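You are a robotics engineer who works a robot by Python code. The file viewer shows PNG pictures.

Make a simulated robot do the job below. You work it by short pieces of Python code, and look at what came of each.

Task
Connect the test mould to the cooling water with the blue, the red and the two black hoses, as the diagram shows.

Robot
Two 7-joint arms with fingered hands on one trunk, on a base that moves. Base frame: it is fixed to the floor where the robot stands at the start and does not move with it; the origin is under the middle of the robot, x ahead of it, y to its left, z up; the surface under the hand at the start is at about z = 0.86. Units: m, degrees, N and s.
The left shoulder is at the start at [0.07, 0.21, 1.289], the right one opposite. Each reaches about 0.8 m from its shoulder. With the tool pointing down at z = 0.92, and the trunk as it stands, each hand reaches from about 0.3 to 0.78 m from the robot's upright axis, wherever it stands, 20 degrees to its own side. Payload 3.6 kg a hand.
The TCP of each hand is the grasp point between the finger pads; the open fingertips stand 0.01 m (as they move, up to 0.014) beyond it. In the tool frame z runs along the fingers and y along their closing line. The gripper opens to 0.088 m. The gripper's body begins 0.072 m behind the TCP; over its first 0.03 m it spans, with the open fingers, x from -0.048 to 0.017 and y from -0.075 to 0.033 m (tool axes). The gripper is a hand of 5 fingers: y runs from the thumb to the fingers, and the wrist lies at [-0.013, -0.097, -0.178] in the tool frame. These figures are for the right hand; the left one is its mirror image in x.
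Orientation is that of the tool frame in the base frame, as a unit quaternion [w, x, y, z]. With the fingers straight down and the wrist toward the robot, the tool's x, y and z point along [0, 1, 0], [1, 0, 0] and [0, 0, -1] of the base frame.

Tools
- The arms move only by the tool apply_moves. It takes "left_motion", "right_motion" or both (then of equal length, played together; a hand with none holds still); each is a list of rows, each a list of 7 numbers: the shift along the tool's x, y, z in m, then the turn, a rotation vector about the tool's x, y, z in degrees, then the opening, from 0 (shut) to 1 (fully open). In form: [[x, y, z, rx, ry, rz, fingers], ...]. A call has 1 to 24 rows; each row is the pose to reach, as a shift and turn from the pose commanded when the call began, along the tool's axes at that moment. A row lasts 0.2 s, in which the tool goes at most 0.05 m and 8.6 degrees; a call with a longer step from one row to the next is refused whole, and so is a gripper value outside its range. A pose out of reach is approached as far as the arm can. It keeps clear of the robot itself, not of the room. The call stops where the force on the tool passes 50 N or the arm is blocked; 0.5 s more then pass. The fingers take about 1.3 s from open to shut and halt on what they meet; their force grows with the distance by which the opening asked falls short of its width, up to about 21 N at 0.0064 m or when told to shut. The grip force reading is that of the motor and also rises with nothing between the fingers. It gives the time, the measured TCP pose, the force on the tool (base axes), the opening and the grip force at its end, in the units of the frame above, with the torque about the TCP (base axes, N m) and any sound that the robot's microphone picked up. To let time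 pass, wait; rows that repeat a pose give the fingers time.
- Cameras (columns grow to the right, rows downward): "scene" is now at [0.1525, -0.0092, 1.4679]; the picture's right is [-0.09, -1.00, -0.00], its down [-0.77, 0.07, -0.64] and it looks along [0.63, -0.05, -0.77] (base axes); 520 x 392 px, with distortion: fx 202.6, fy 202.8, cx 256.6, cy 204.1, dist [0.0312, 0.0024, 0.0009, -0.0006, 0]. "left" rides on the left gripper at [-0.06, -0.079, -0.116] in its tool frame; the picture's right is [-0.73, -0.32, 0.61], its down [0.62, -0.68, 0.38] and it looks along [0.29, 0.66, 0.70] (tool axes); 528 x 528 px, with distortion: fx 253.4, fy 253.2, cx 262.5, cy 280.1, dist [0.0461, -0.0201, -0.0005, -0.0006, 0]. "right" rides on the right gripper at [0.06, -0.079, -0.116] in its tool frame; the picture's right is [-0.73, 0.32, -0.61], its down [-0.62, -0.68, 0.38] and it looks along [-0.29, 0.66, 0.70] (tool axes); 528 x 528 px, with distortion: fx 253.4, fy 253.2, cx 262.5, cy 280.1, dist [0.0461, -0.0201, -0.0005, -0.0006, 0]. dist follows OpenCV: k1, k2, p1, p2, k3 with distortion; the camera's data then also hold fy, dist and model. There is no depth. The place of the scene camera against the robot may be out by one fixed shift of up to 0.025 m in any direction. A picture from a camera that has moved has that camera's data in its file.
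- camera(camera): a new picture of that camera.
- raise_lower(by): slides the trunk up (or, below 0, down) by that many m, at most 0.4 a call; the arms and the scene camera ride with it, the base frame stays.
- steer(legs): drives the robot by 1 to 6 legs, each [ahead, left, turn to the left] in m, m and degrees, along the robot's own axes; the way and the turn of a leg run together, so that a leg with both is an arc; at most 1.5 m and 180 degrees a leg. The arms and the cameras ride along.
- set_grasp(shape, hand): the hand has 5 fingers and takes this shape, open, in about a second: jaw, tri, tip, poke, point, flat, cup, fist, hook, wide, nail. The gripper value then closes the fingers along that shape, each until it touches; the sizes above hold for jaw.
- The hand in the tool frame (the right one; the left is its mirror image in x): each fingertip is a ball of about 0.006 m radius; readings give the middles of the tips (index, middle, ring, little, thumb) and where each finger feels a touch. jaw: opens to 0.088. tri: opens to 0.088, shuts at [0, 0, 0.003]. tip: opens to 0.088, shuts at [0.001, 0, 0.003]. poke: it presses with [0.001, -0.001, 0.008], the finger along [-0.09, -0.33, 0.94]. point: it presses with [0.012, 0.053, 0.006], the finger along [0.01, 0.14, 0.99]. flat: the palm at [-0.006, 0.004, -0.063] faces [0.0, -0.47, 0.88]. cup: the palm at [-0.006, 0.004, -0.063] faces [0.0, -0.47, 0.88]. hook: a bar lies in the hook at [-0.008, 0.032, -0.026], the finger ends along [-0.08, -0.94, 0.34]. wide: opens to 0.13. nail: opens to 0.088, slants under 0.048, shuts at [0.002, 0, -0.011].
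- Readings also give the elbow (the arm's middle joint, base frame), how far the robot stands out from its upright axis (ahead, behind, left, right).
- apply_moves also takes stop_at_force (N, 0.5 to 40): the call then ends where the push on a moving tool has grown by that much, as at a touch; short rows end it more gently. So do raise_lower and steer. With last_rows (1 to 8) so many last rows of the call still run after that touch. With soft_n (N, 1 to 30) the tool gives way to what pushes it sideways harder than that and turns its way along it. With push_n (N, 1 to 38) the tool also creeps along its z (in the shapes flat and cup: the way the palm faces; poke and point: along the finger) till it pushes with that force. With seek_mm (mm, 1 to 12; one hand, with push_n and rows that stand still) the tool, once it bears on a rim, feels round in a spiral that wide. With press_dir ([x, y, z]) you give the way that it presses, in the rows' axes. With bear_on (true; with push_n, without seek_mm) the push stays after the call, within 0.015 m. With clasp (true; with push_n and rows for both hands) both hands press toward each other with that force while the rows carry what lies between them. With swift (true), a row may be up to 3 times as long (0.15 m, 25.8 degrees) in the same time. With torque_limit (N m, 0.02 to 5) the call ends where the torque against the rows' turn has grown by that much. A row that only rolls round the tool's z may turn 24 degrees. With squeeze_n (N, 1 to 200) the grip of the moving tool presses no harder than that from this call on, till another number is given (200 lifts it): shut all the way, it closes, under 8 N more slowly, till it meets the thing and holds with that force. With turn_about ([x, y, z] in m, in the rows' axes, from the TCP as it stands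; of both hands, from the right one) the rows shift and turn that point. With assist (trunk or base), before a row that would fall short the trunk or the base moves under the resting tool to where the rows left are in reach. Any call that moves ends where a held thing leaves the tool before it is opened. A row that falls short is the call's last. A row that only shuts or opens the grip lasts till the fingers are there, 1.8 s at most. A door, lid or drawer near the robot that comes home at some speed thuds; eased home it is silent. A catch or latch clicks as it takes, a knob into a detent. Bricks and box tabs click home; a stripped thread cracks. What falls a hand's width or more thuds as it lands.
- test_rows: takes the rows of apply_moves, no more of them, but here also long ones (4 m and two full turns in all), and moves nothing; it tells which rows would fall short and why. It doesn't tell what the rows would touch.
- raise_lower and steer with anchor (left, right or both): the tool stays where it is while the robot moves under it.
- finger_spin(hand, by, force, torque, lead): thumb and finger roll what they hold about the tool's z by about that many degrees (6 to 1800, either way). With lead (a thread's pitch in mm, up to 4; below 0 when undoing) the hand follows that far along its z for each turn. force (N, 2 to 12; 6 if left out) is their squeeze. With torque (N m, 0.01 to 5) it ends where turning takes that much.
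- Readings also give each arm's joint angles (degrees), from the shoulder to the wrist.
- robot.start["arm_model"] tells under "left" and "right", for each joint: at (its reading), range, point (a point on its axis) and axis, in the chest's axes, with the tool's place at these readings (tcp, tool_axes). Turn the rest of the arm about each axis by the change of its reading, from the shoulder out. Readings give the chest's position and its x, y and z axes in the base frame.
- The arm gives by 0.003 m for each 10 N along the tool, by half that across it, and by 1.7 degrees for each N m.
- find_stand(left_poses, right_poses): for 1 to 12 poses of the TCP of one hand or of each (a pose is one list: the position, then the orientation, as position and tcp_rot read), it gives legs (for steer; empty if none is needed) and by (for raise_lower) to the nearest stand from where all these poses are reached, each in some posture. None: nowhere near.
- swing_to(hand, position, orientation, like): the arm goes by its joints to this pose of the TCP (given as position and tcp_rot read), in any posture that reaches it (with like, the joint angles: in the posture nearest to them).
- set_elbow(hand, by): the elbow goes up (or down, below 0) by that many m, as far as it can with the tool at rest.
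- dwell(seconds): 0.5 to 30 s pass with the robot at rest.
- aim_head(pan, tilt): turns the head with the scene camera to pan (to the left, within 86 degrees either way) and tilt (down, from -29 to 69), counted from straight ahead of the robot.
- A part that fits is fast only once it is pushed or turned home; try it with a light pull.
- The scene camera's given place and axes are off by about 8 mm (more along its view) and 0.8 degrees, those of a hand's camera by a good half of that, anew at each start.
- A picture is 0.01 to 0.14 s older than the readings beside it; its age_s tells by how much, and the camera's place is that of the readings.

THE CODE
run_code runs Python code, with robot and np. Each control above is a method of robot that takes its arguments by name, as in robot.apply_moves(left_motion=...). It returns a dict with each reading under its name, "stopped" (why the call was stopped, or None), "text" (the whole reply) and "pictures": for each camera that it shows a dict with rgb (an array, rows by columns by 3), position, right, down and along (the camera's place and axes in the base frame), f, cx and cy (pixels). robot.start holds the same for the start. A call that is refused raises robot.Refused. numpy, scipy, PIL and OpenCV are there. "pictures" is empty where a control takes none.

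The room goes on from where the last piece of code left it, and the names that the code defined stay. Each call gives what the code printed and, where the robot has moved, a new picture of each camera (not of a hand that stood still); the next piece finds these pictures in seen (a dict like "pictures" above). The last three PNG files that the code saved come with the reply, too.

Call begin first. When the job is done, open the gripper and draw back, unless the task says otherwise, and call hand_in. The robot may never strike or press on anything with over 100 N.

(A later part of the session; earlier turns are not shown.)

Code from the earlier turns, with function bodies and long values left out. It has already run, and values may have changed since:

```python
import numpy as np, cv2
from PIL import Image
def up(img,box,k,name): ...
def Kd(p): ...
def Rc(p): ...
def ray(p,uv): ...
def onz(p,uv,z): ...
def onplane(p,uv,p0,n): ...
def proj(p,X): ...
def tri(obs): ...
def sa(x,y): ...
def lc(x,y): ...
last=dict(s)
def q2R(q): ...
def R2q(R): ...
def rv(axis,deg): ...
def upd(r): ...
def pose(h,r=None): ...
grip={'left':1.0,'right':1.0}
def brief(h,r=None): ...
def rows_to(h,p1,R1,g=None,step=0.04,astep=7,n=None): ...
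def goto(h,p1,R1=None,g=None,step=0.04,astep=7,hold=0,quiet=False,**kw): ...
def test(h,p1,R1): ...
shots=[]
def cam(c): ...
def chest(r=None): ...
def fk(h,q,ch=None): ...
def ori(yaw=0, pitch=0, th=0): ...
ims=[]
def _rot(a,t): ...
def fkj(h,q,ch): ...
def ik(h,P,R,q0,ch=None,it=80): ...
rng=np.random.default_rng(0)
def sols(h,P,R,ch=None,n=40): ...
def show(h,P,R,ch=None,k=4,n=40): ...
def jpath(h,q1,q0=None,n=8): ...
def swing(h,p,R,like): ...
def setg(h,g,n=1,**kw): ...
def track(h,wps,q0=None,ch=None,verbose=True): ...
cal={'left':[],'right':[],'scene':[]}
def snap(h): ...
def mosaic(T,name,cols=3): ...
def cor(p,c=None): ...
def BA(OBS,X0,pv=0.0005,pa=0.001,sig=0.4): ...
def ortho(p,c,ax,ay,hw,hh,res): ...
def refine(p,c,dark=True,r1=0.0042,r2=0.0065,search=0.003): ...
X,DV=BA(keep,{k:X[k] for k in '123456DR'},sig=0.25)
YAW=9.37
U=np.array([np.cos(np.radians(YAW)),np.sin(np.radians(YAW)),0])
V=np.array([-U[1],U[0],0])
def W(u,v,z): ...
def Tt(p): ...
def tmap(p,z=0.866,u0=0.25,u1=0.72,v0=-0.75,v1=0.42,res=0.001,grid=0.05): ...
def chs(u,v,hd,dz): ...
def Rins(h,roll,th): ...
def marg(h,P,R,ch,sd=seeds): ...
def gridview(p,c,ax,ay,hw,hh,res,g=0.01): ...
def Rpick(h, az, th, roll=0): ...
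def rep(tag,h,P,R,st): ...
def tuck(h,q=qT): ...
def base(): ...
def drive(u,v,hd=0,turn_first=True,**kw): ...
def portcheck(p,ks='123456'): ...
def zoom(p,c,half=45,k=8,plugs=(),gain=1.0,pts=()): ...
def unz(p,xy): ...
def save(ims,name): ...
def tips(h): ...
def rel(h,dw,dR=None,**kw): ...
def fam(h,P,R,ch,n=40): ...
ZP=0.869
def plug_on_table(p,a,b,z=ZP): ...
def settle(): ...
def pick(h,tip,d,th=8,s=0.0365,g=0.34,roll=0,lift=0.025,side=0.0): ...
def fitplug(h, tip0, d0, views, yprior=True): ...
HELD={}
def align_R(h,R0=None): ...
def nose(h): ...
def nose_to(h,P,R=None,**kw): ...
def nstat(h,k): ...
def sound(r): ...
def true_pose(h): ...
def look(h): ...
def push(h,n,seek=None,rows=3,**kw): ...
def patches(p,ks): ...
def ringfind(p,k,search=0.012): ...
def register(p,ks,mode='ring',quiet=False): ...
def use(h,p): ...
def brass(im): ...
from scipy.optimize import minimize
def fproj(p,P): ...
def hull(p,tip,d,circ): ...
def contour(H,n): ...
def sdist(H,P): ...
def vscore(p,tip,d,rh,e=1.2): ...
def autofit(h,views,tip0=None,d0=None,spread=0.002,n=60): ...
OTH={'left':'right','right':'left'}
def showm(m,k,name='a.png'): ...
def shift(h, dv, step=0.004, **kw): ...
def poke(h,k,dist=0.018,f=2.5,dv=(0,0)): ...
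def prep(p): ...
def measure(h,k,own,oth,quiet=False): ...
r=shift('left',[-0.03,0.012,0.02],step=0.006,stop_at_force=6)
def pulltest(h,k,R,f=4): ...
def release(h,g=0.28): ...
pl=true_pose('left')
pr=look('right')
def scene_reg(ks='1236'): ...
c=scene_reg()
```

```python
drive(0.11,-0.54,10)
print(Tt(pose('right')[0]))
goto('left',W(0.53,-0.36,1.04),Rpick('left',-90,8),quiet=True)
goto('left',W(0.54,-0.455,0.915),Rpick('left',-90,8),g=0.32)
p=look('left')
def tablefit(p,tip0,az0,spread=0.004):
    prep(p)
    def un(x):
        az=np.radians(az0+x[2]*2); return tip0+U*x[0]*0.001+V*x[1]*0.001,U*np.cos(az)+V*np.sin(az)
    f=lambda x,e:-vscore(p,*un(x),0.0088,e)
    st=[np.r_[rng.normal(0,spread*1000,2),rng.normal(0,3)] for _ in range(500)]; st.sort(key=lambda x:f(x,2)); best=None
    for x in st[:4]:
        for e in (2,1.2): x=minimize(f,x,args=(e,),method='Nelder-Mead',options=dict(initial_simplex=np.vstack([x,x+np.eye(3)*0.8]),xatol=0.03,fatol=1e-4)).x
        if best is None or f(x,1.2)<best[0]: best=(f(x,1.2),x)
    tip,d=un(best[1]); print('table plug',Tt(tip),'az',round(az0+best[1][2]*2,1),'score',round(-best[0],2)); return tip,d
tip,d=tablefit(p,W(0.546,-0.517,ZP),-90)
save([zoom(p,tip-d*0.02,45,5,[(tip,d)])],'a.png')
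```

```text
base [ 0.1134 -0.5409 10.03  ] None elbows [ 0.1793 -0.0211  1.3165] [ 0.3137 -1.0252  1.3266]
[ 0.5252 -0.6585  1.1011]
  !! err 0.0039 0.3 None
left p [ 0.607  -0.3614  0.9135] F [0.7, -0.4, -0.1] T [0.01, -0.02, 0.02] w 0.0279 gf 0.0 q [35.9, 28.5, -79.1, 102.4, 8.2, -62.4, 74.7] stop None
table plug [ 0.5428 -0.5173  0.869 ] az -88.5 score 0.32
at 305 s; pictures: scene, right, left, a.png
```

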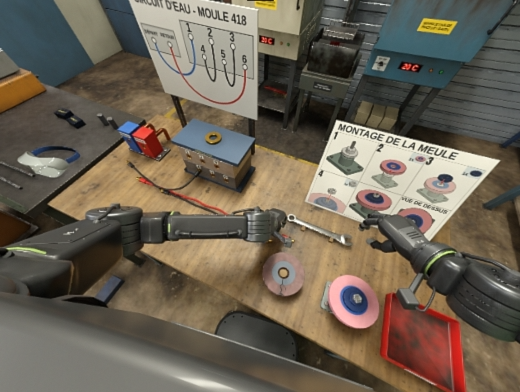

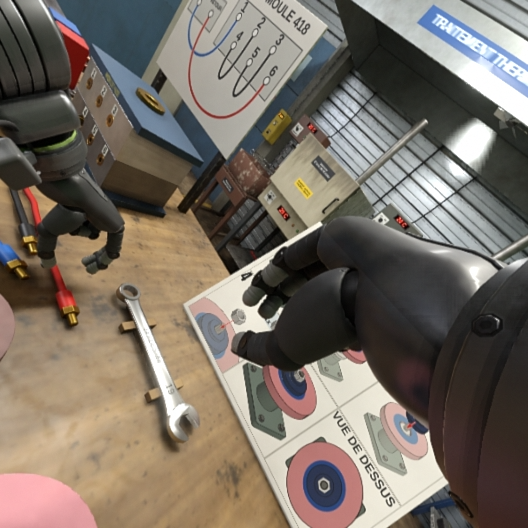

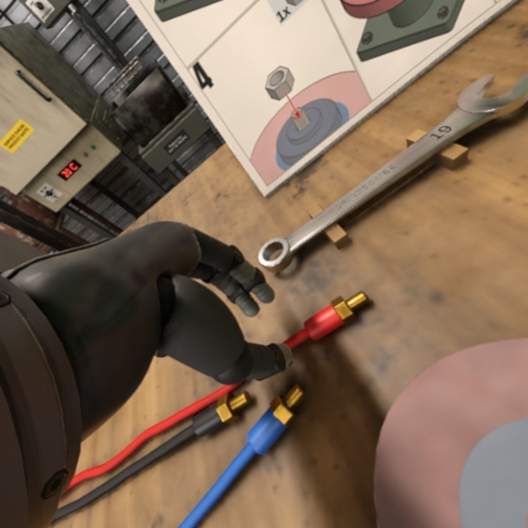

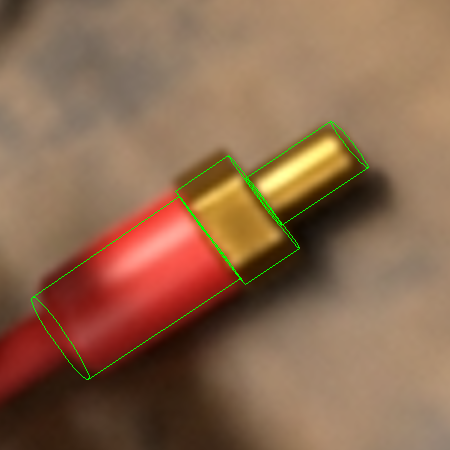

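```python
def place(h,P,R):
    P=np.array(P); P[2]=0.89; r=goto(h,P,R,step=0.02,quiet=True)
    r=shift(h,[0,0,-0.024],step=0.002,stop_at_force=2); setg(h,0.32,2); shift(h,[0,0,0.04],step=0.015); print('placed',Tt(pose(h)[0]))
if pick('left',tip,d,s=0.035):
    place('left',W(0.59,-0.41,0),Rpick('left',-85,8))
    goto('left',W(0.53,-0.345,0.915),Rpick('left',-90,8),g=0.3,quiet=True)
    p=look('left'); tip,d=tablefit(p,W(0.528,-0.408,ZP),-90)
    save([zoom(p,tip-d*0.02,70,4,[(tip,d)]),tmap(p,u0=0.44,u1=0.66,v0=-0.55,v1=-0.25,res=0.0004)],'a.png')
```

```text
!! err 0.0103 0.3 stopped in row 10 (left hand): the force on the tool changed by as much as was asked; the commanded pose now lies on the row's line, as far along as the tool got
[[ 0.5638 -0.4876  0.8707]
 [ 0.5617 -0.4734  0.8669]
 [ 0.5197 -0.4817  0.8713]] [None, [0.0107, 0.0188, 0.01], None, None, None]
left p [ 0.6132 -0.386   0.8718] F [-0.3, 0.9, 4.0] T [0.08, -0.03, -0.01] w 0.0122 gf 7.9 q [33.2, 21.9, -80.6, 92.4, 2.7, -59.0, 78.3] stop None
[[ 0.5538 -0.4877  0.8691]
 [ 0.5515 -0.4739  0.8682]
 [ 0.5295 -0.4816  0.87  ]] [[-0.0074, 0.0071, 0.004], [0.009, 0.0069, 0.0048], None, None, [0.0, -0.009, 0.0025]]
left p [ 0.6121 -0.3865  0.8942] F [-0.6, 0.2, -0.5] T [0.03, -0.02, 0.02] w 0.0106 gf 8.5 q [34.1, 23.1, -79.5, 97.2, 4.5, -62.8, 77.1] stop None
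[[-0.0069, 0.0114, 0.0037], [0.0072, 0.0111, 0.005], [0.0211, -0.0036, -0.0552], [0.0318, -0.0057, -0.0595], [0.0011, -0.0127, 0.002]] [[-0.007, 0.0068, 0.0041], [0.007, 0.0072, 0.003], None, None, [0.0005, -0.0093, 0.0027]]
placed [ 0.5907 -0.4109  0.9129]
table plug [ 0.5267 -0.4068  0.869 ] az -88.5 score 0.32
at 324 s; pictures: scene, left, a.png
```

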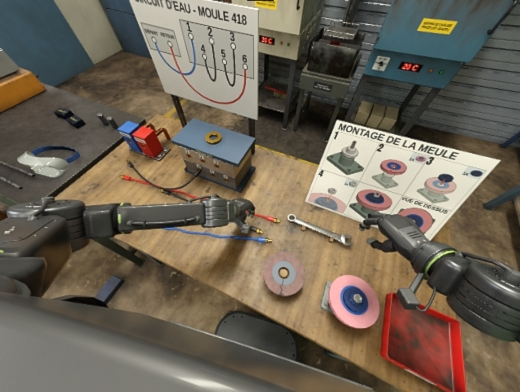

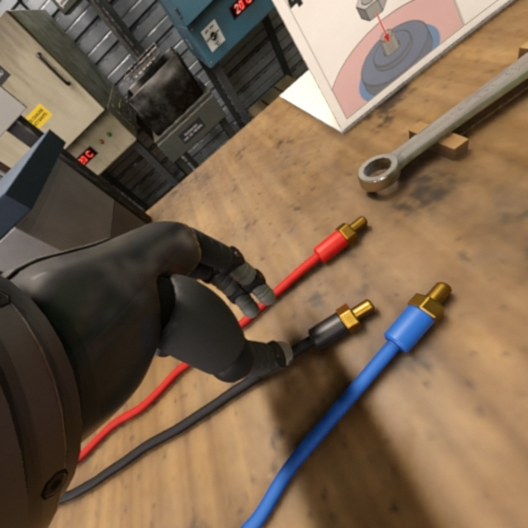

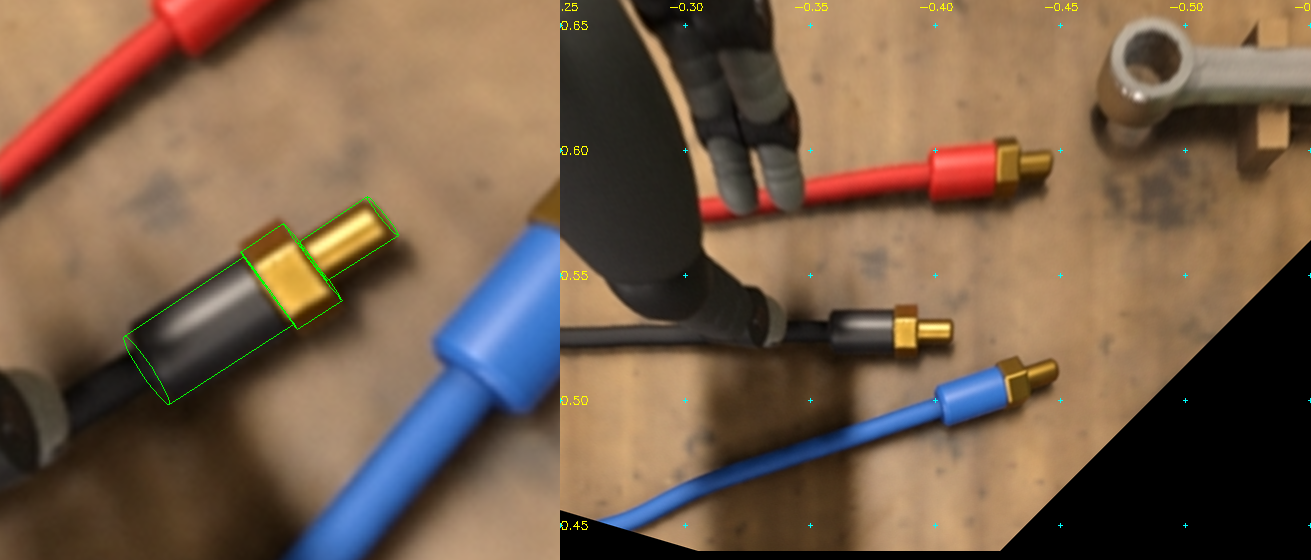

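```python
if pick('left',tip+U*0.0008,d,s=0.035,th=7,g=0.3):
    setg('left',0,3,squeeze_n=16)
    wps=[(W(0.515,-0.28,0.90),Rpick('left',-80,10,8)),(W(0.51,-0.19,0.91),Rpick('left',-55,10,18)),(W(0.53,-0.145,0.915),Rpick('left',-25,10,26)),(W(0.565,-0.1345,0.914),Rpick('left',4,10,28))]
    for p,R in wps:
        r=goto('left',p,R,step=0.02,astep=6)
        if r['stopped']: break
    print(r.get('left_touch'),r['left_elbow'])
```

```text
!! err 0.0101 0.2 stopped in row 10 (left hand): the force on the tool changed by as much as was asked; the commanded pose now lies on the row's line, as far along as the tool got
[[ 0.5476 -0.3765  0.8684]
 [ 0.5469 -0.3633  0.8677]
 [ 0.5076 -0.3713  0.8687]] [None, [0.0094, 0.0172, 0.0104], None, None, None]
left p [ 0.581  -0.279   0.8715] F [1.7, 0.3, 3.6] T [0.03, -0.07, 0.03] w 0.012 gf 8.3 q [31.2, 38.9, -77.3, 100.3, 5.6, -51.0, 74.5] stop None
[[ 0.5396 -0.3763  0.8692]
 [ 0.5399 -0.3633  0.8672]
 [ 0.5157 -0.3714  0.8691]] [[-0.007, 0.0089, 0.0039], [0.0086, 0.0091, 0.0055], None, None, [-0.0001, -0.0074, 0.0018]]
left p [ 0.5802 -0.2786  0.895 ] F [0.2, -0.1, -0.7] T [0.01, -0.02, 0.0] w 0.0112 gf 8.0 q [32.2, 40.8, -76.3, 104.9, 7.9, -53.7, 73.5] stop None
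[[-0.0064, 0.0116, 0.0031], [0.0075, 0.0118, 0.0043], [0.021, -0.0042, -0.0547], [0.031, -0.0048, -0.0593], [0.0005, -0.0123, 0.0028]] [[-0.0073, 0.0083, 0.0036], [0.0067, 0.0073, 0.0033], None, None, [0.0002, -0.0083, 0.0021]]
left p [ 0.5546 -0.1949  0.8994] F [-0.2, 0.1, 0.5] T [-0.01, 0.0, -0.02] w 0.0102 gf 16.1 q [34.3, 52.5, -74.0, 105.1, 24.5, -49.0, 71.8] stop None
left p [ 0.5353 -0.1027  0.9119] F [0.1, 0.4, -0.7] T [0.01, 0.03, 0.0] w 0.0101 gf 16.1 q [34.6, 58.9, -67.3, 100.1, 40.7, -55.5, 79.5] stop None
left p [ 0.5458 -0.0576  0.9153] F [0.0, -0.9, -1.6] T [0.01, 0.0, -0.03] w 0.0105 gf 16.0 q [35.9, 57.1, -62.7, 90.8, 49.5, -62.3, 96.7] stop None
left p [ 0.5785 -0.04    0.912 ] F [0.5, -0.2, -0.5] T [0.01, 0.0, 0.0] w 0.0105 gf 15.9 q [38.3, 50.3, -60.1, 82.7, 48.0, -70.5, 121.7] stop None
[[-0.0069, 0.008, 0.0026], [0.0069, 0.0077, 0.0022], None, None, [0.0, -0.0084, 0.0027]] [0.2596, -0.0385, 1.2054]
at 340 s; pictures: scene, left
```

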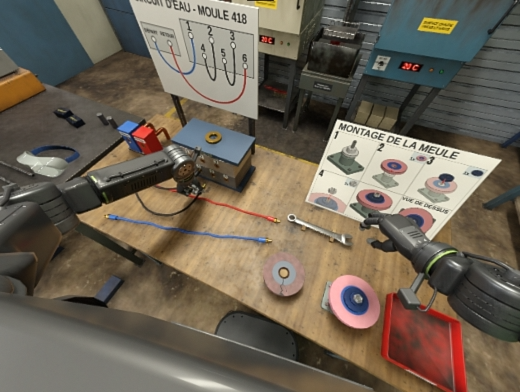

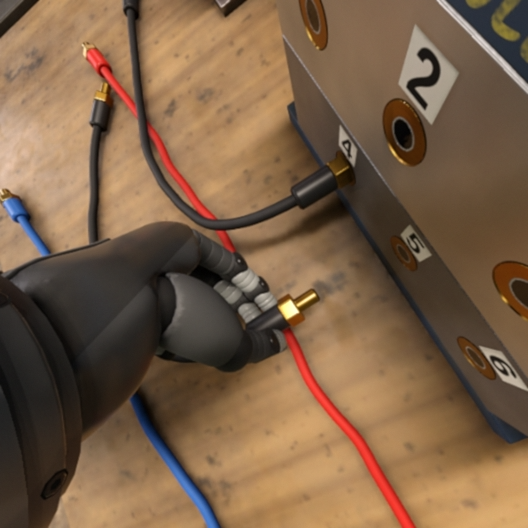

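```python
def init_held(h,th=8,s=0.035):
    sg=1 if h=='right' else -1
    d=np.array([sg*np.cos(np.radians(th)),0,np.sin(np.radians(th))]); HELD[h]=(np.array([0,-0.001,0.003])+d*s,d)
def measure(h,k,own,oth,quiet=False,side=False,spread=0.002):
    o=OTH[h]; po=look(o); ph=true_pose(h)
    if own: ph=register(ph,own,quiet=quiet)
    if oth: po=register(po,oth,'dark',quiet=quiet)
    po['side']=side
    use(h,ph); t,d=autofit(h,[ph,po],spread=spread); nstat(h,k); return ph,po,t,d
goto('right',W(0.53,-0.42,1.02),ori(YAW+55,25,0),quiet=True); goto('right',W(0.585,-0.245,0.93),ori(YAW+52,35,0))
init_held('left',s=0.033)
nose_to('left',X['5']-U*0.028,R=pose('left')[1],step=0.01,quiet=True)
m=measure('left','5','23','25',spread=0.003); showm(m,'5')
```

```text
right p [ 0.615  -0.1458  0.9301] F [0.2, -0.2, 0.7] T [0.02, 0.0, 0.0] w 0.0161 gf 0.1 q [33.4, -4.8, -73.1, 58.1, -44.9, -19.2, 81.6] stop None
reg left [-0.7  0.8 -0.1] res px [ 0.4 -0.2 -0.3  0.2]
reg right [ 0.9 -0.3 -1.3] res px [-0.1  0.3  0.1 -0.1]
fit [np.float64(0.34), np.float64(0.28)] tip tool [-34.7  -0.8   7.2] dir tool [-0.991 -0.015  0.133]
nose-port mm [-26.4   1.5   0. ] dir [0.9959 0.0802 0.042 ] F [ 0.8  0.1 -1. ] w 0.0105 stop None
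at 347 s; pictures: scene, right, left, a.png
```

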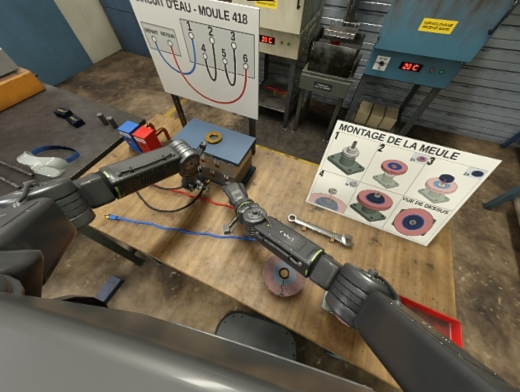

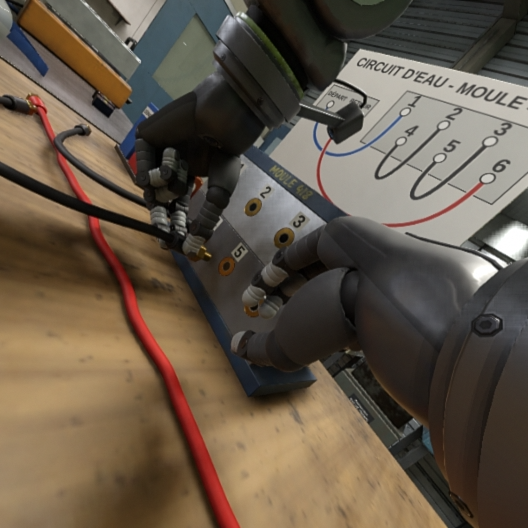

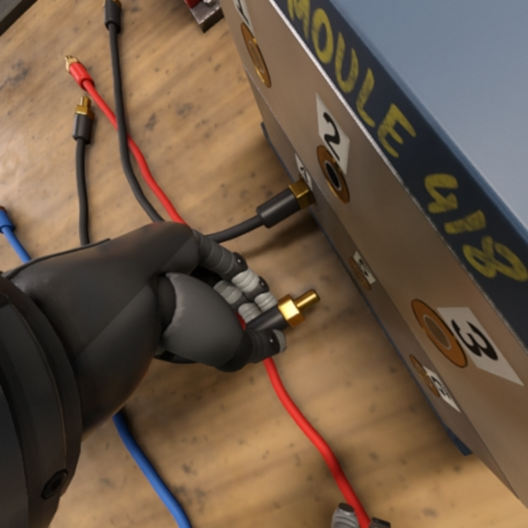

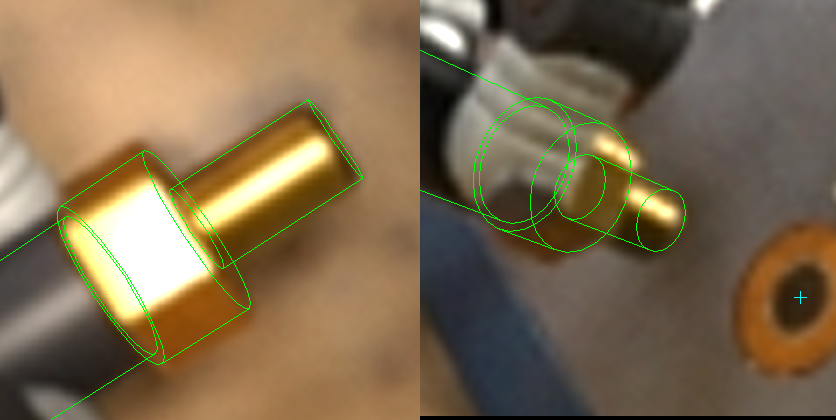

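```python
REG={'left':np.zeros(3),'right':np.zeros(3)}
def nerr(h,k):
    true_pose(h); return Tt(nose(h)[0]+REG[h]-X[k])
def setreg(h,m):
    REG[h]=m[0]['position']-cor(shots[m[0]['id']])['position']
PAT=[(0,0),(0,-1.1),(0,1.1),(1.0,0),(-1.0,0),(1,-1.3),(-1,-1.3),(1,1.3),(-1,1.3),(0,-2.3),(0,2.3)]
def peck(h,k,maxn=8,f=2.5,pat=PAT):
    j=0; e=nerr(h,k)
    for i in range(maxn):
        tg=np.array(pat[j%len(pat)])*0.001
        shift(h,[-0.007-e[0] if e[0]>-0.007 else 0,(tg[0]-e[1]),(tg[1]-e[2])])
        if e[0]<-0.009: 
            shift(h,[-0.003-e[0],0,0]); settle(); e=nerr(h,k); print('near',np.round(e*1000,1)); continue
        r=shift(h,[0.016,0,0],step=0.001,stop_at_force=f); e=nerr(h,k)
        print('peck',np.round(tg*1000,1),'->',np.round(e*1000,1),'F',np.round(Tt(r[h+'_force']),1),bool(r['stopped']))
        if e[0]>0.0017:
            if r['stopped']:
                r=shift(h,[0.008,0,0],step=0.001,stop_at_force=4); e=nerr(h,k); print('   on',np.round(e*1000,1),'F',np.round(Tt(r[h+'_force']),1),bool(r['stopped']))
            if e[0]>0.005: return True
        if np.hypot(e[1]-tg[0],e[2]-tg[1])<0.0008: j+=1
    return False
nose_to('left',X['5']-U*0.024,step=0.005,quiet=True)
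m=measure('left','5','23','25'); setreg('left',m); showm(m,'5')
ok=peck('left','5',5); print(ok)
pr=register(look('right'),'23','dark'); save([zoom(pr,X['5']-U*0.008,22,10,[],1.9,pts=[X['5']])],'b.png')
```

```text
reg left [-1.5  0.2  0.9] res px [ 0.3 -0.3 -0.3  0.3]
reg right [ 0.9 -0.3 -1.3] res px [-0.1  0.3  0.1 -0.1]
fit [np.float64(0.32), np.float64(0.31)] tip tool [-34.7  -0.6   7.4] dir tool [-0.989 -0.006  0.146]
nose-port mm [-24.1  -0.3   0.6] dir [ 0.9999 -0.0004 -0.0147] F [-0.2 -0.6  0.2] w 0.0105 stop None
near [-2.5 -0.1  0.2]
peck [0. 0.] -> [ 3.1 -1.1  0.2] F [-2.5  0.9 -0.2] True
   on [ 5.4 -0.5 -0.7] F [-3.5  0.6 -0.3] True
True
reg right [-0.7 -0.2 -0.5] res px [-0.2 -3.4  0.1  1.3]
at 358 s; pictures: scene, left, a.png, b.png
```

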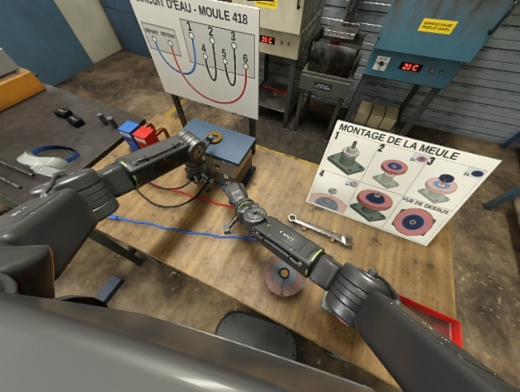

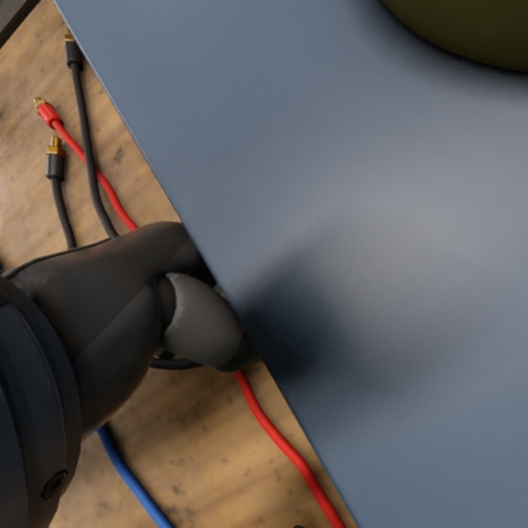

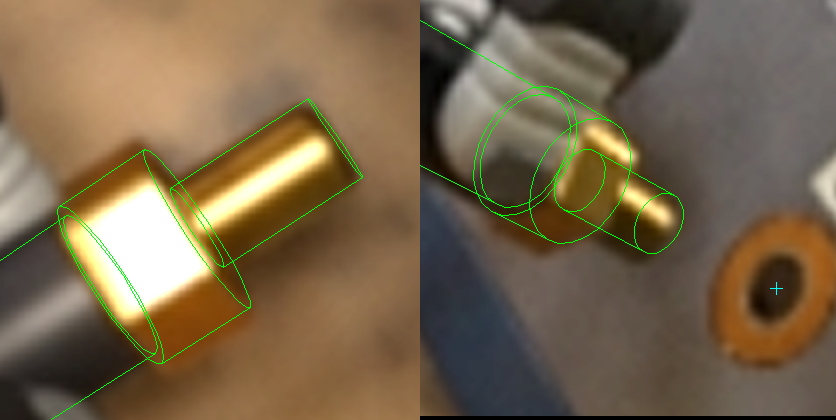

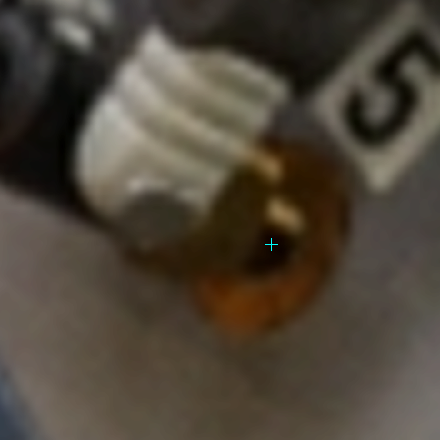

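```python
def home(h,k,fmax=32,dmax=0.024):
    setg(h,0,2,squeeze_n=200); e0=nerr(h,k)
    for i in range(16):
        r=shift(h,[0.002,0,0],step=0.001); e=nerr(h,k); F=Tt(r[h+'_force'])
        print('  push',np.round(e*1000,1),'F',np.round(F,1),'w',r[h+'_grip_width'],'gf',r[h+'_grip_force'],sound(r),r['stopped'] or '')
        if any('snap' in x or 'click' in x for x in sound(r)): return True
        if r['stopped'] or -F[0]>fmax or e[0]>dmax or (-F[0]>9 and e[0]<0.008): return False
    return False
ok=home('left','5'); print(ok)
```

```text
push [ 7.9 -1.6 -0.1] F [-3.1  0.5  1. ] w 0.0102 gf 21.3 [] 
  push [ 8.2 -1.2 -0.7] F [-4.2  0.3  0.4] w 0.0102 gf 20.8 [] 
  push [10.1 -0.5 -2.1] F [-7.4  0.7 -0.4] w 0.0099 gf 20.6 [] 
  push [10.9 -0.1 -0.2] F [-9.  -0.5  0.8] w 0.0099 gf 21.0 [] 
  push [13.7  0.8 -0.6] F [-13.2   1.    0.9] w 0.0099 gf 20.6 [] 
  push [14.1  0.  -1.9] F [-13.7   0.7   1.1] w 0.0109 gf 21.2 [] 
  push [14.9  1.1 -1.5] F [-10.9   1.3   0.1] w 0.0094 gf 20.9 ['heard: snap'] 
True
at 365 s; pictures: scene, left
```

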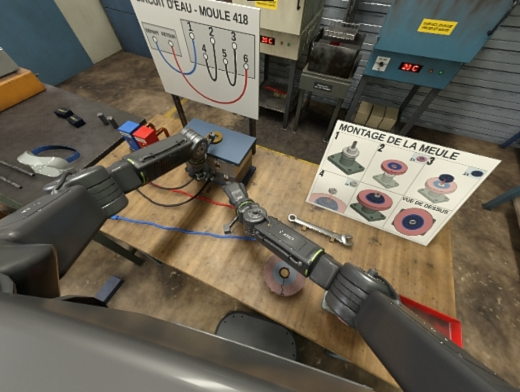

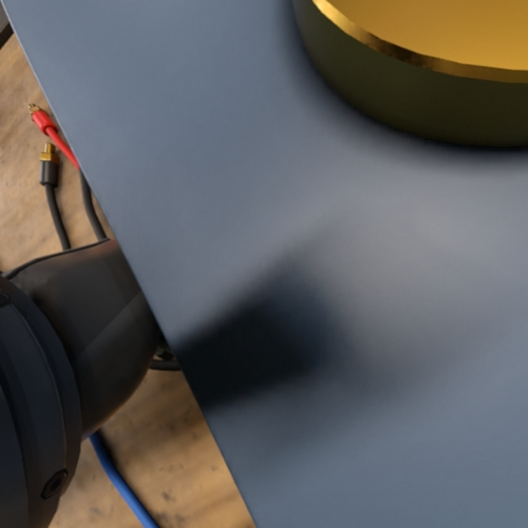

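```python
def finish(h,k):
    r=shift(h,[0.002,0,0],step=0.001); print('seat',np.round(Tt(r[h+'_force']),1),sound(r))
    for i in range(14):
        F=Tt(last[h+'_force'])[0]
        r=shift(h,[-0.003 if F<-8 else -0.0015,0,0],step=0.001); F=Tt(r[h+'_force']); e=nerr(h,k)
        if F[0]>3.5 or sound(r) or e[0]<0.008: break
    print('pull',np.round(F,1),np.round(e*1000,1),sound(r))
    shift(h,[0.002,0,0]); release(h)
finish('left','5')
pr=register(look('right'),'3','dark'); pl=true_pose('left')
save([zoom(pl,X['5']-U*0.015,36,6,[(X['5']+U*0.014,U)],1.3),zoom(pr,X['5']-U*0.012,25,8,[(X['5']+U*0.014,U)],1.9)],'a.png')
```

```text
seat [-11.4  -0.5   1.4] []
pull [ 4.1 -0.2  0.7] [14.8 -1.9  0.7] []
released None []
reg right [-0.7  0.9  0.1] res px [-0.1 -0.1]
at 375 s; pictures: scene, left, a.png
```

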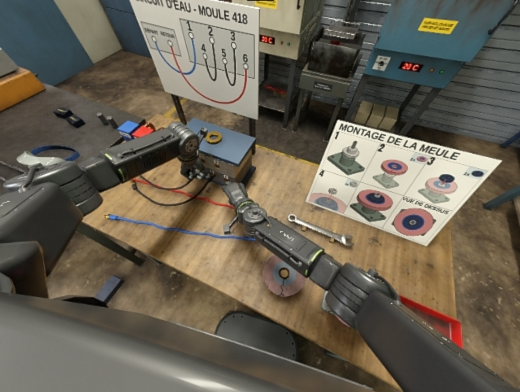

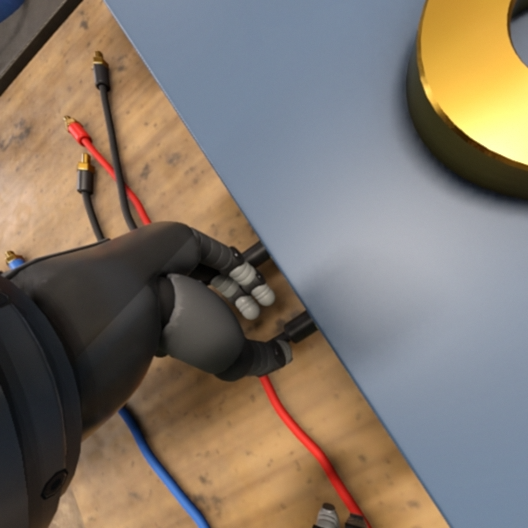

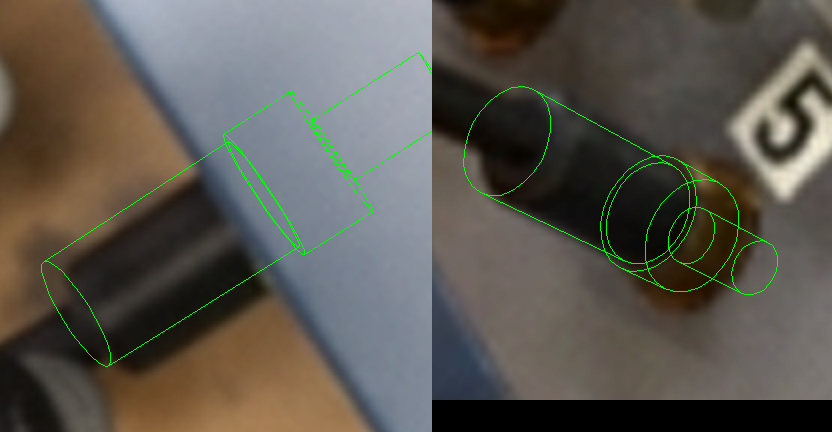

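```python
shift('left',[-0.05,0.0,0.05],step=0.015)
goto('right',W(0.53,-0.42,1.02),ori(YAW+55,25,0),quiet=True); goto('right',W(0.55,-0.64,1.10),ori(YAW+40,20,0),quiet=True)
goto('left',W(0.54,-0.28,1.0),Rpick('left',-70,8,10),quiet=True)
goto('left',W(0.585,-0.385,0.915),Rpick('left',-85,8),g=0.32,quiet=True)
p=look('left'); tip,d=tablefit(p,W(0.595,-0.447,ZP),-85)
c=scene_reg('23'); save([zoom(p,tip-d*0.02,45,4,[(tip,d)]),tmap(c,v0=-0.65)],'a.png')
```

```text
!! err 0.0035 0.4 None
table plug [ 0.5926 -0.4447  0.869 ] az -83.2 score 0.3
at 387 s; pictures: scene, right, left, a.png
```

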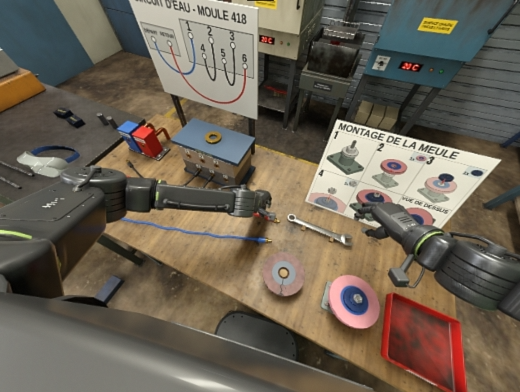

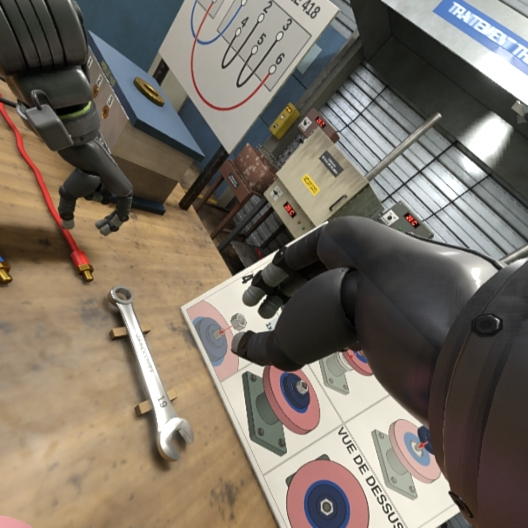

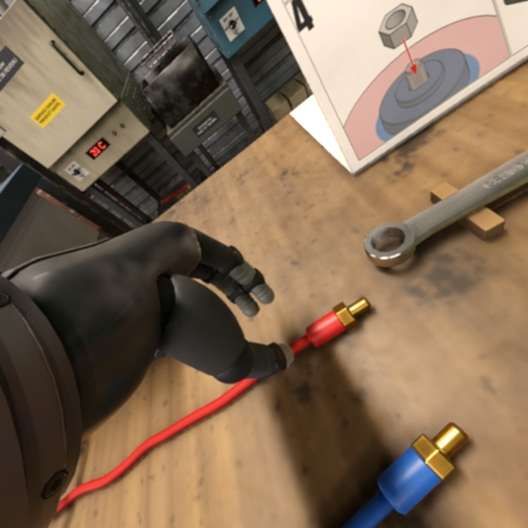

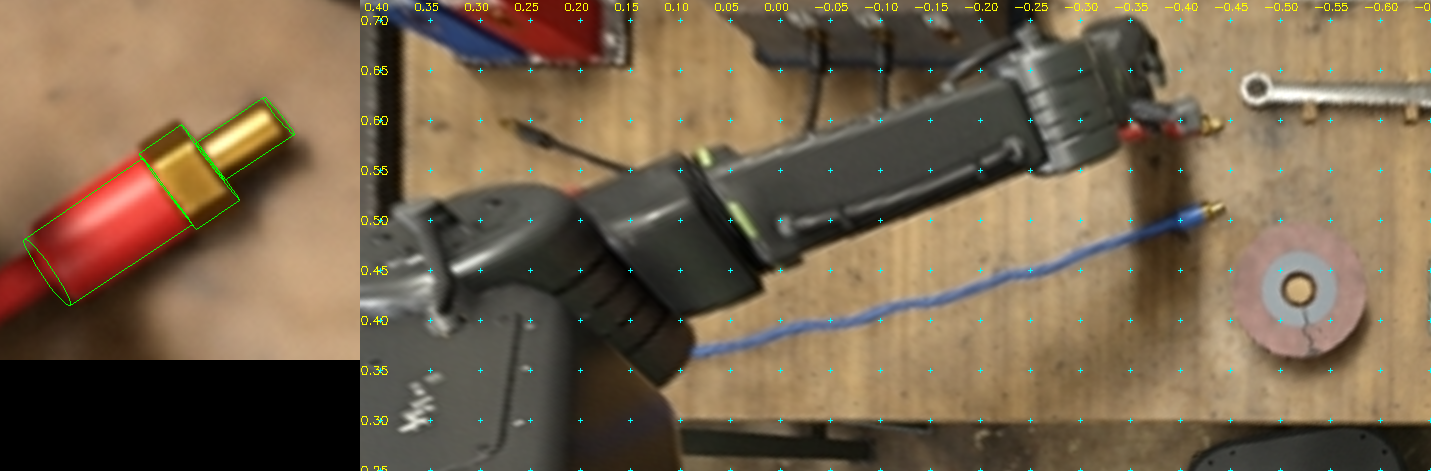

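```python
if pick('left',tip+U*0.0008,d,s=0.0355,th=7,g=0.3):
    setg('left',0,3,squeeze_n=16)
    wps=[(W(0.565,-0.33,0.90),Rpick('left',-70,10,8)),(W(0.55,-0.26,0.91),Rpick('left',-48,10,18)),(W(0.555,-0.215,0.915),Rpick('left',-22,10,26)),(W(0.575,-0.1945,0.914),Rpick('left',0,10,30))]
    for p,R in wps:
        r=goto('left',p,R,step=0.02,astep=6)
        if r['stopped']: break
    print(r.get('left_touch'),r['left_elbow'])
```

```text
!! err 0.0083 0.4 stopped in row 10 (left hand): the force on the tool changed by as much as was asked; the commanded pose now lies on the row's line, as far along as the tool got
[[ 0.6091 -0.4148  0.8685]
 [ 0.6073 -0.4012  0.8665]
 [ 0.5695 -0.4125  0.8676]] [None, [0.0098, 0.0177, 0.0105], None, None, None]
left p [ 0.6487 -0.3087  0.8698] F [1.3, -0.7, 4.0] T [0.03, -0.06, -0.03] w 0.0123 gf 7.9 q [47.8, 27.1, -93.5, 87.1, 10.5, -52.5, 89.8] stop None
[[ 0.602  -0.4158  0.8678]
 [ 0.5995 -0.4014  0.8665]
 [ 0.577  -0.4126  0.8672]] [[-0.0075, 0.0071, 0.0026], [0.0084, 0.0078, 0.0063], None, None, [0.0002, -0.0085, 0.0017]]
left p [ 0.6481 -0.3071  0.8931] F [0.7, -0.2, -0.3] T [0.04, -0.01, 0.01] w 0.0123 gf 8.1 q [49.3, 29.1, -92.5, 92.0, 12.6, -55.7, 88.4] stop None
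[[-0.0067, 0.0114, 0.0029], [0.0079, 0.0107, 0.0024], [0.02, -0.0041, -0.0552], [0.0309, -0.0046, -0.0595], [-0.0005, -0.013, 0.0026]] [[-0.0061, 0.0071, 0.0027], [0.0071, 0.007, 0.0026], None, None, [0.0007, -0.0088, 0.002]]
left p [ 0.6105 -0.2335  0.9002] F [-0.1, -1.1, -0.9] T [0.0, -0.01, -0.02] w 0.0113 gf 16.0 q [49.1, 40.6, -88.9, 97.3, 23.9, -56.2, 91.1] stop None
left p [ 0.5867 -0.1685  0.9117] F [-1.6, -0.7, 0.5] T [0.05, -0.05, -0.02] w 0.0113 gf 15.7 q [49.1, 47.9, -83.9, 97.6, 37.6, -61.9, 99.3] stop None
left p [ 0.5823 -0.1211  0.9131] F [0.5, -0.5, -0.1] T [0.0, -0.01, 0.0] w 0.0104 gf 15.7 q [47.6, 50.2, -78.0, 92.0, 47.7, -65.2, 112.8] stop None
left p [ 0.5971 -0.0991  0.914 ] F [0.5, -1.0, 0.2] T [0.0, 0.02, 0.01] w 0.0105 gf 15.9 q [46.2, 48.0, -72.7, 86.0, 51.3, -68.7, 127.1] stop None
[[-0.0056, 0.0084, 0.0032], [0.0083, 0.0079, 0.0016], None, None, [0.0005, -0.0083, 0.0019]] [0.2845, -0.043, 1.2158]
at 404 s; pictures: scene, left
```

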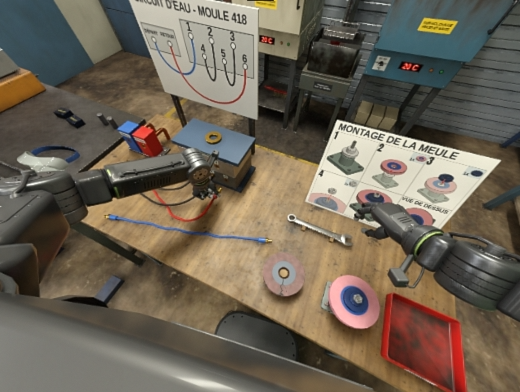

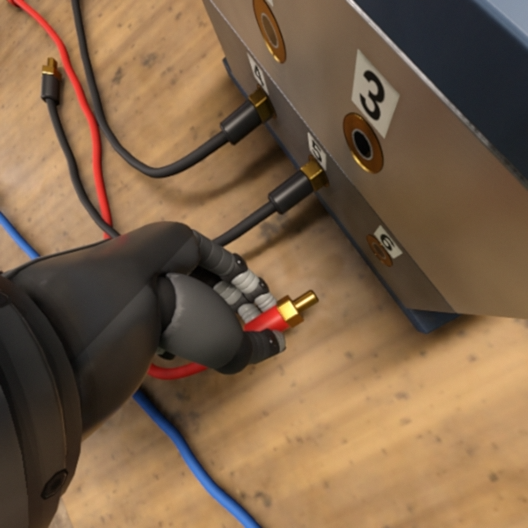

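```python
goto('right',W(0.55,-0.46,1.02),ori(YAW+55,25,0),quiet=True); goto('right',W(0.585,-0.305,0.93),ori(YAW+52,35,0))
init_held('left',s=0.035)
nose_to('left',X['6']-U*0.026,R=pose('left')[1],step=0.01,quiet=True)
m=measure('left','6','23','36',spread=0.003)
nose_to('left',X['6']-U*0.024,step=0.005,quiet=True)
m=measure('left','6','23','36'); setreg('left',m); showm(m,'6')
```

```text
!! err 0.003 0.3 None
right p [ 0.6274 -0.2035  0.9312] F [-0.6, 0.0, -0.2] T [0.02, -0.01, 0.01] w 0.0161 gf 0.1 q [29.4, 6.4, -70.3, 72.1, -37.9, -18.8, 72.8] stop None
reg left [-1.1  0.7 -0.2] res px [ 0.2 -0.1 -0.2  0.1]
reg right [-0.6  0.3 -1.3] res px [-0.1 -0.  -0.   0.1]
fit [np.float64(0.33), np.float64(0.3)] tip tool [-33.7  -1.4   7.3] dir tool [-0.986 -0.005  0.164]
nose-port mm [-27.4  -0.7   1.2] dir [ 0.9999 -0.0026  0.0118] F [ 0.1 -1.1  0.4] w 0.0103 stop None
reg left [-0.4  0.6 -0.3] res px [ 0.3 -0.1 -0.3  0.1]
reg right [-0.6  0.3 -1.3] res px [-0.1 -0.  -0.   0.1]
fit [np.float64(0.32), np.float64(0.3)] tip tool [-33.7  -1.4   7.3] dir tool [-0.99  -0.008  0.143]
nose-port mm [-23.8  -0.3   0.4] dir [0.9998 0.0085 0.0158] F [0.1 1.1 0.4] w 0.0103 stop None
at 410 s; pictures: scene, right, left, a.png
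```

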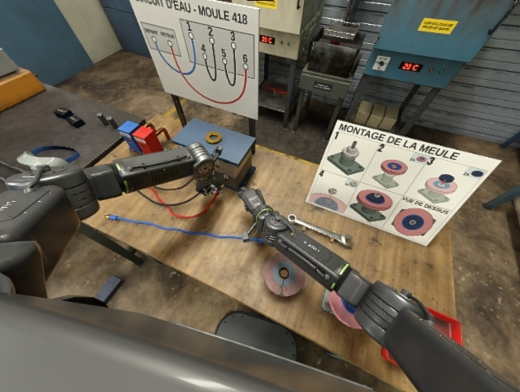

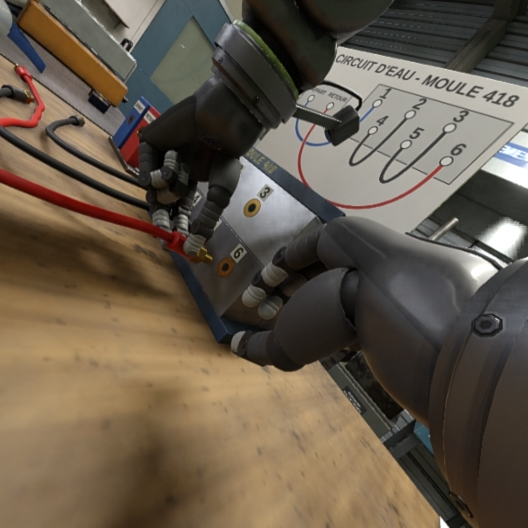

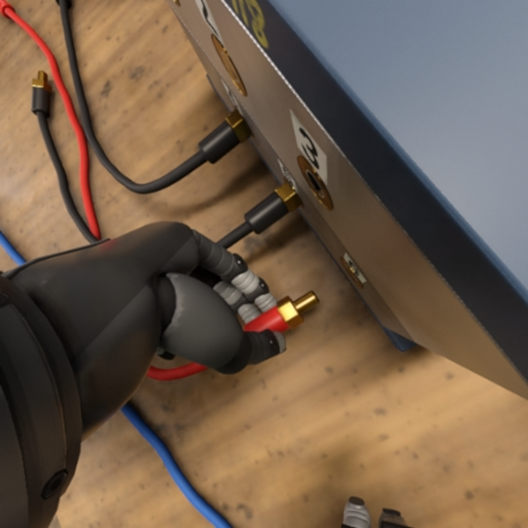

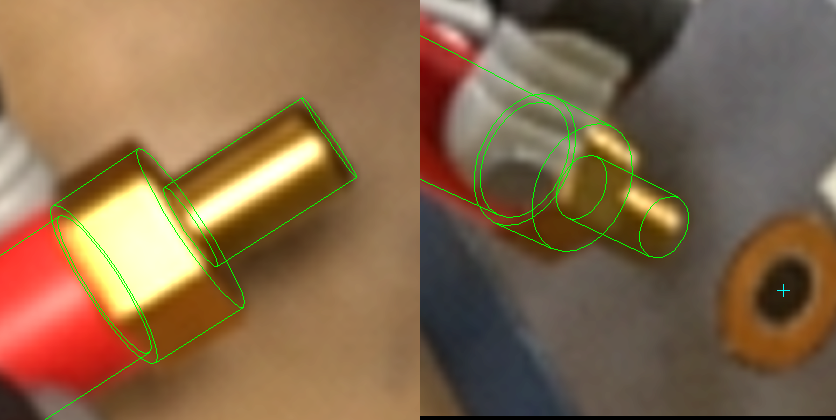

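```python
ok=peck('left','6',6)
if ok:
    ok=home('left','6')
    if ok: finish('left','6')
print(ok)
pr=register(look('right'),'3','dark'); save([zoom(pr,X['6']-U*0.012,25,8,[(X['6']+U*0.014,U)] if ok else [],1.9)],'a.png')
```

```text
near [-2.1  1.   0.4]
peck [0. 0.] -> [ 3.4 -1.2 -0.6] F [-1.6  0.9  0.8] True
   on [ 8.3 -1.3 -0.7] F [-0.1  0.9  0.8] True
  push [ 8.  -1.1 -0.4] F [-1.9 -0.6  1.8] w 0.0096 gf 21.1 [] 
  push [ 9.   0.  -0.1] F [-6.  -0.1  0.7] w 0.0095 gf 20.4 [] 
  push [10.7 -0.6 -1.2] F [-7.4  0.2  0. ] w 0.0096 gf 21.5 [] 
  push [11.2  1.  -1.1] F [-10.6   1.3   0. ] w 0.0095 gf 20.8 [] 
  push [12.6  0.3 -1.8] F [-12.7   2.    0.8] w 0.0095 gf 20.7 [] 
  push [12.1  1.7 -1.6] F [-14.2   0.8   1.1] w 0.0095 gf 21.3 [] 
  push [17.   0.8 -0.3] F [-11.6   0.5   1.3] w 0.0095 gf 21.2 ['heard: snap'] 
seat [-14.1   0.2   0. ] []
pull [6.8 0.6 0.5] [13.4 -1.5 -0.5] []
released None []
True
reg right [-0.3  0.2 -1.2] res px [-0.1  0. ]
at 436 s; pictures: scene, left, a.png
```

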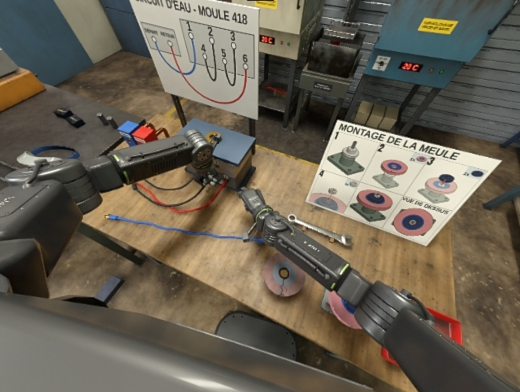

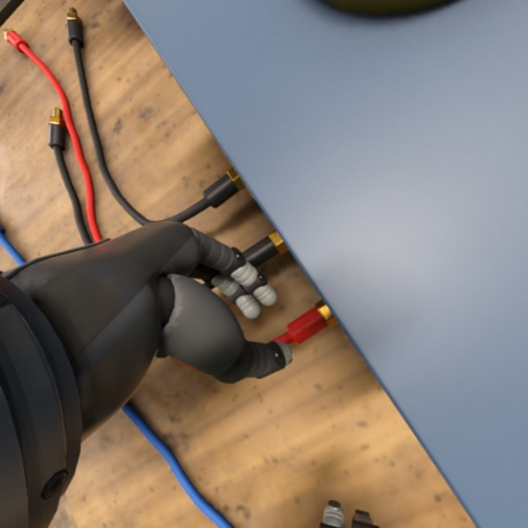

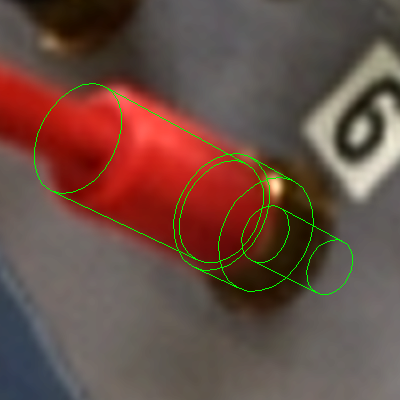

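```python
shift('left',[-0.04,0.0,0.06],step=0.015)
goto('right',W(0.53,-0.46,1.03),ori(YAW+55,25,0),quiet=True); goto('right',W(0.52,-0.60,1.10),ori(YAW+40,20,0),quiet=True)
goto('left',W(0.50,0.02,1.06),Rpick('left',-45,0,15),quiet=True); pl=look('left')
goto('left',W(0.53,-0.14,1.18),ori(YAW+10,25,0),quiet=True)
upd(robot.aim_head(pan=30,tilt=52)); settle()
c=scene_reg('23'); Image.fromarray(np.vstack([tmap(c,v0=-0.55),tmap(pl,v0=-0.55)])).save('a.png')
```

```text
!! err 0.0073 1.2 None
  !! err 0.0038 0.1 None
at 448 s; pictures: scene, right, left, a.png
```

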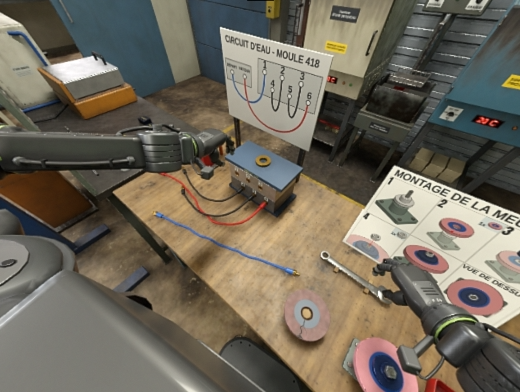

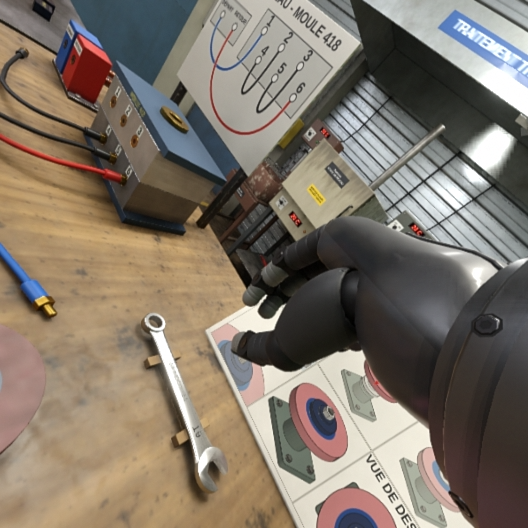

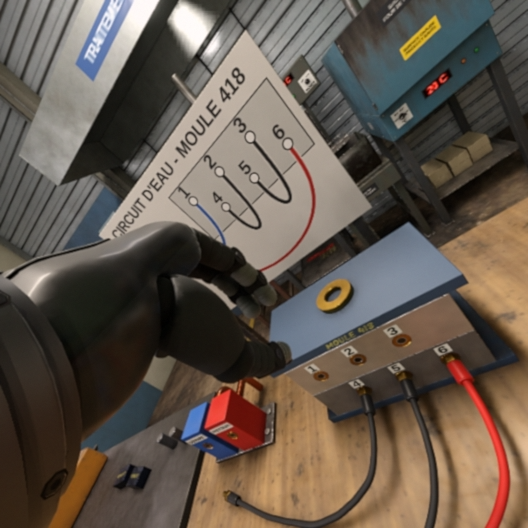

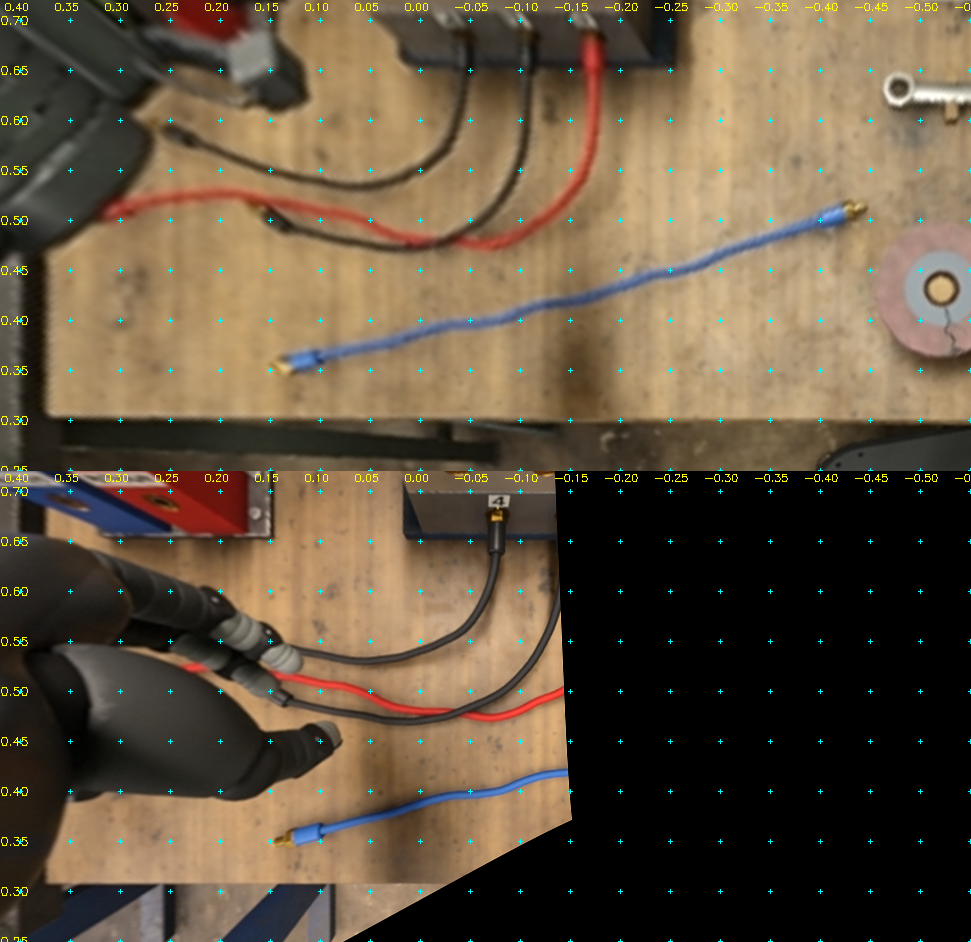

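```python
upd(robot.aim_head(pan=70,tilt=20)); settle(); c2=cor(cam('scene'))
Image.fromarray(np.hstack([cv2.resize(c2['rgb'][40:392,100:400],None,fx=2,fy=2,interpolation=cv2.INTER_CUBIC),cv2.resize(cal['right'][11]['rgb'][0:352,60:360],None,fx=2,fy=2,interpolation=cv2.INTER_CUBIC)])).save('a.png')
for uv in [(537,333),(556,328),(401,337),(545,480),(556,470)]:
    o,v=ray(cor(ims[1]),(uv[0]/2,uv[1]/2)); print(Tt(o),Tt(v))
```

```text
[0.1015 0.1073 1.5521] [0.3975 0.9175 0.0111]
[0.1015 0.1073 1.5521] [0.4388 0.8983 0.0227]
[0.1015 0.1073 1.5521] [0.0857 0.9963 0.0019]
[0.1015 0.1073 1.5521] [ 0.3941  0.8542 -0.3392]
[0.1015 0.1073 1.5521] [ 0.4212  0.8502 -0.3159]
at 450 s; pictures: scene, a.png
```

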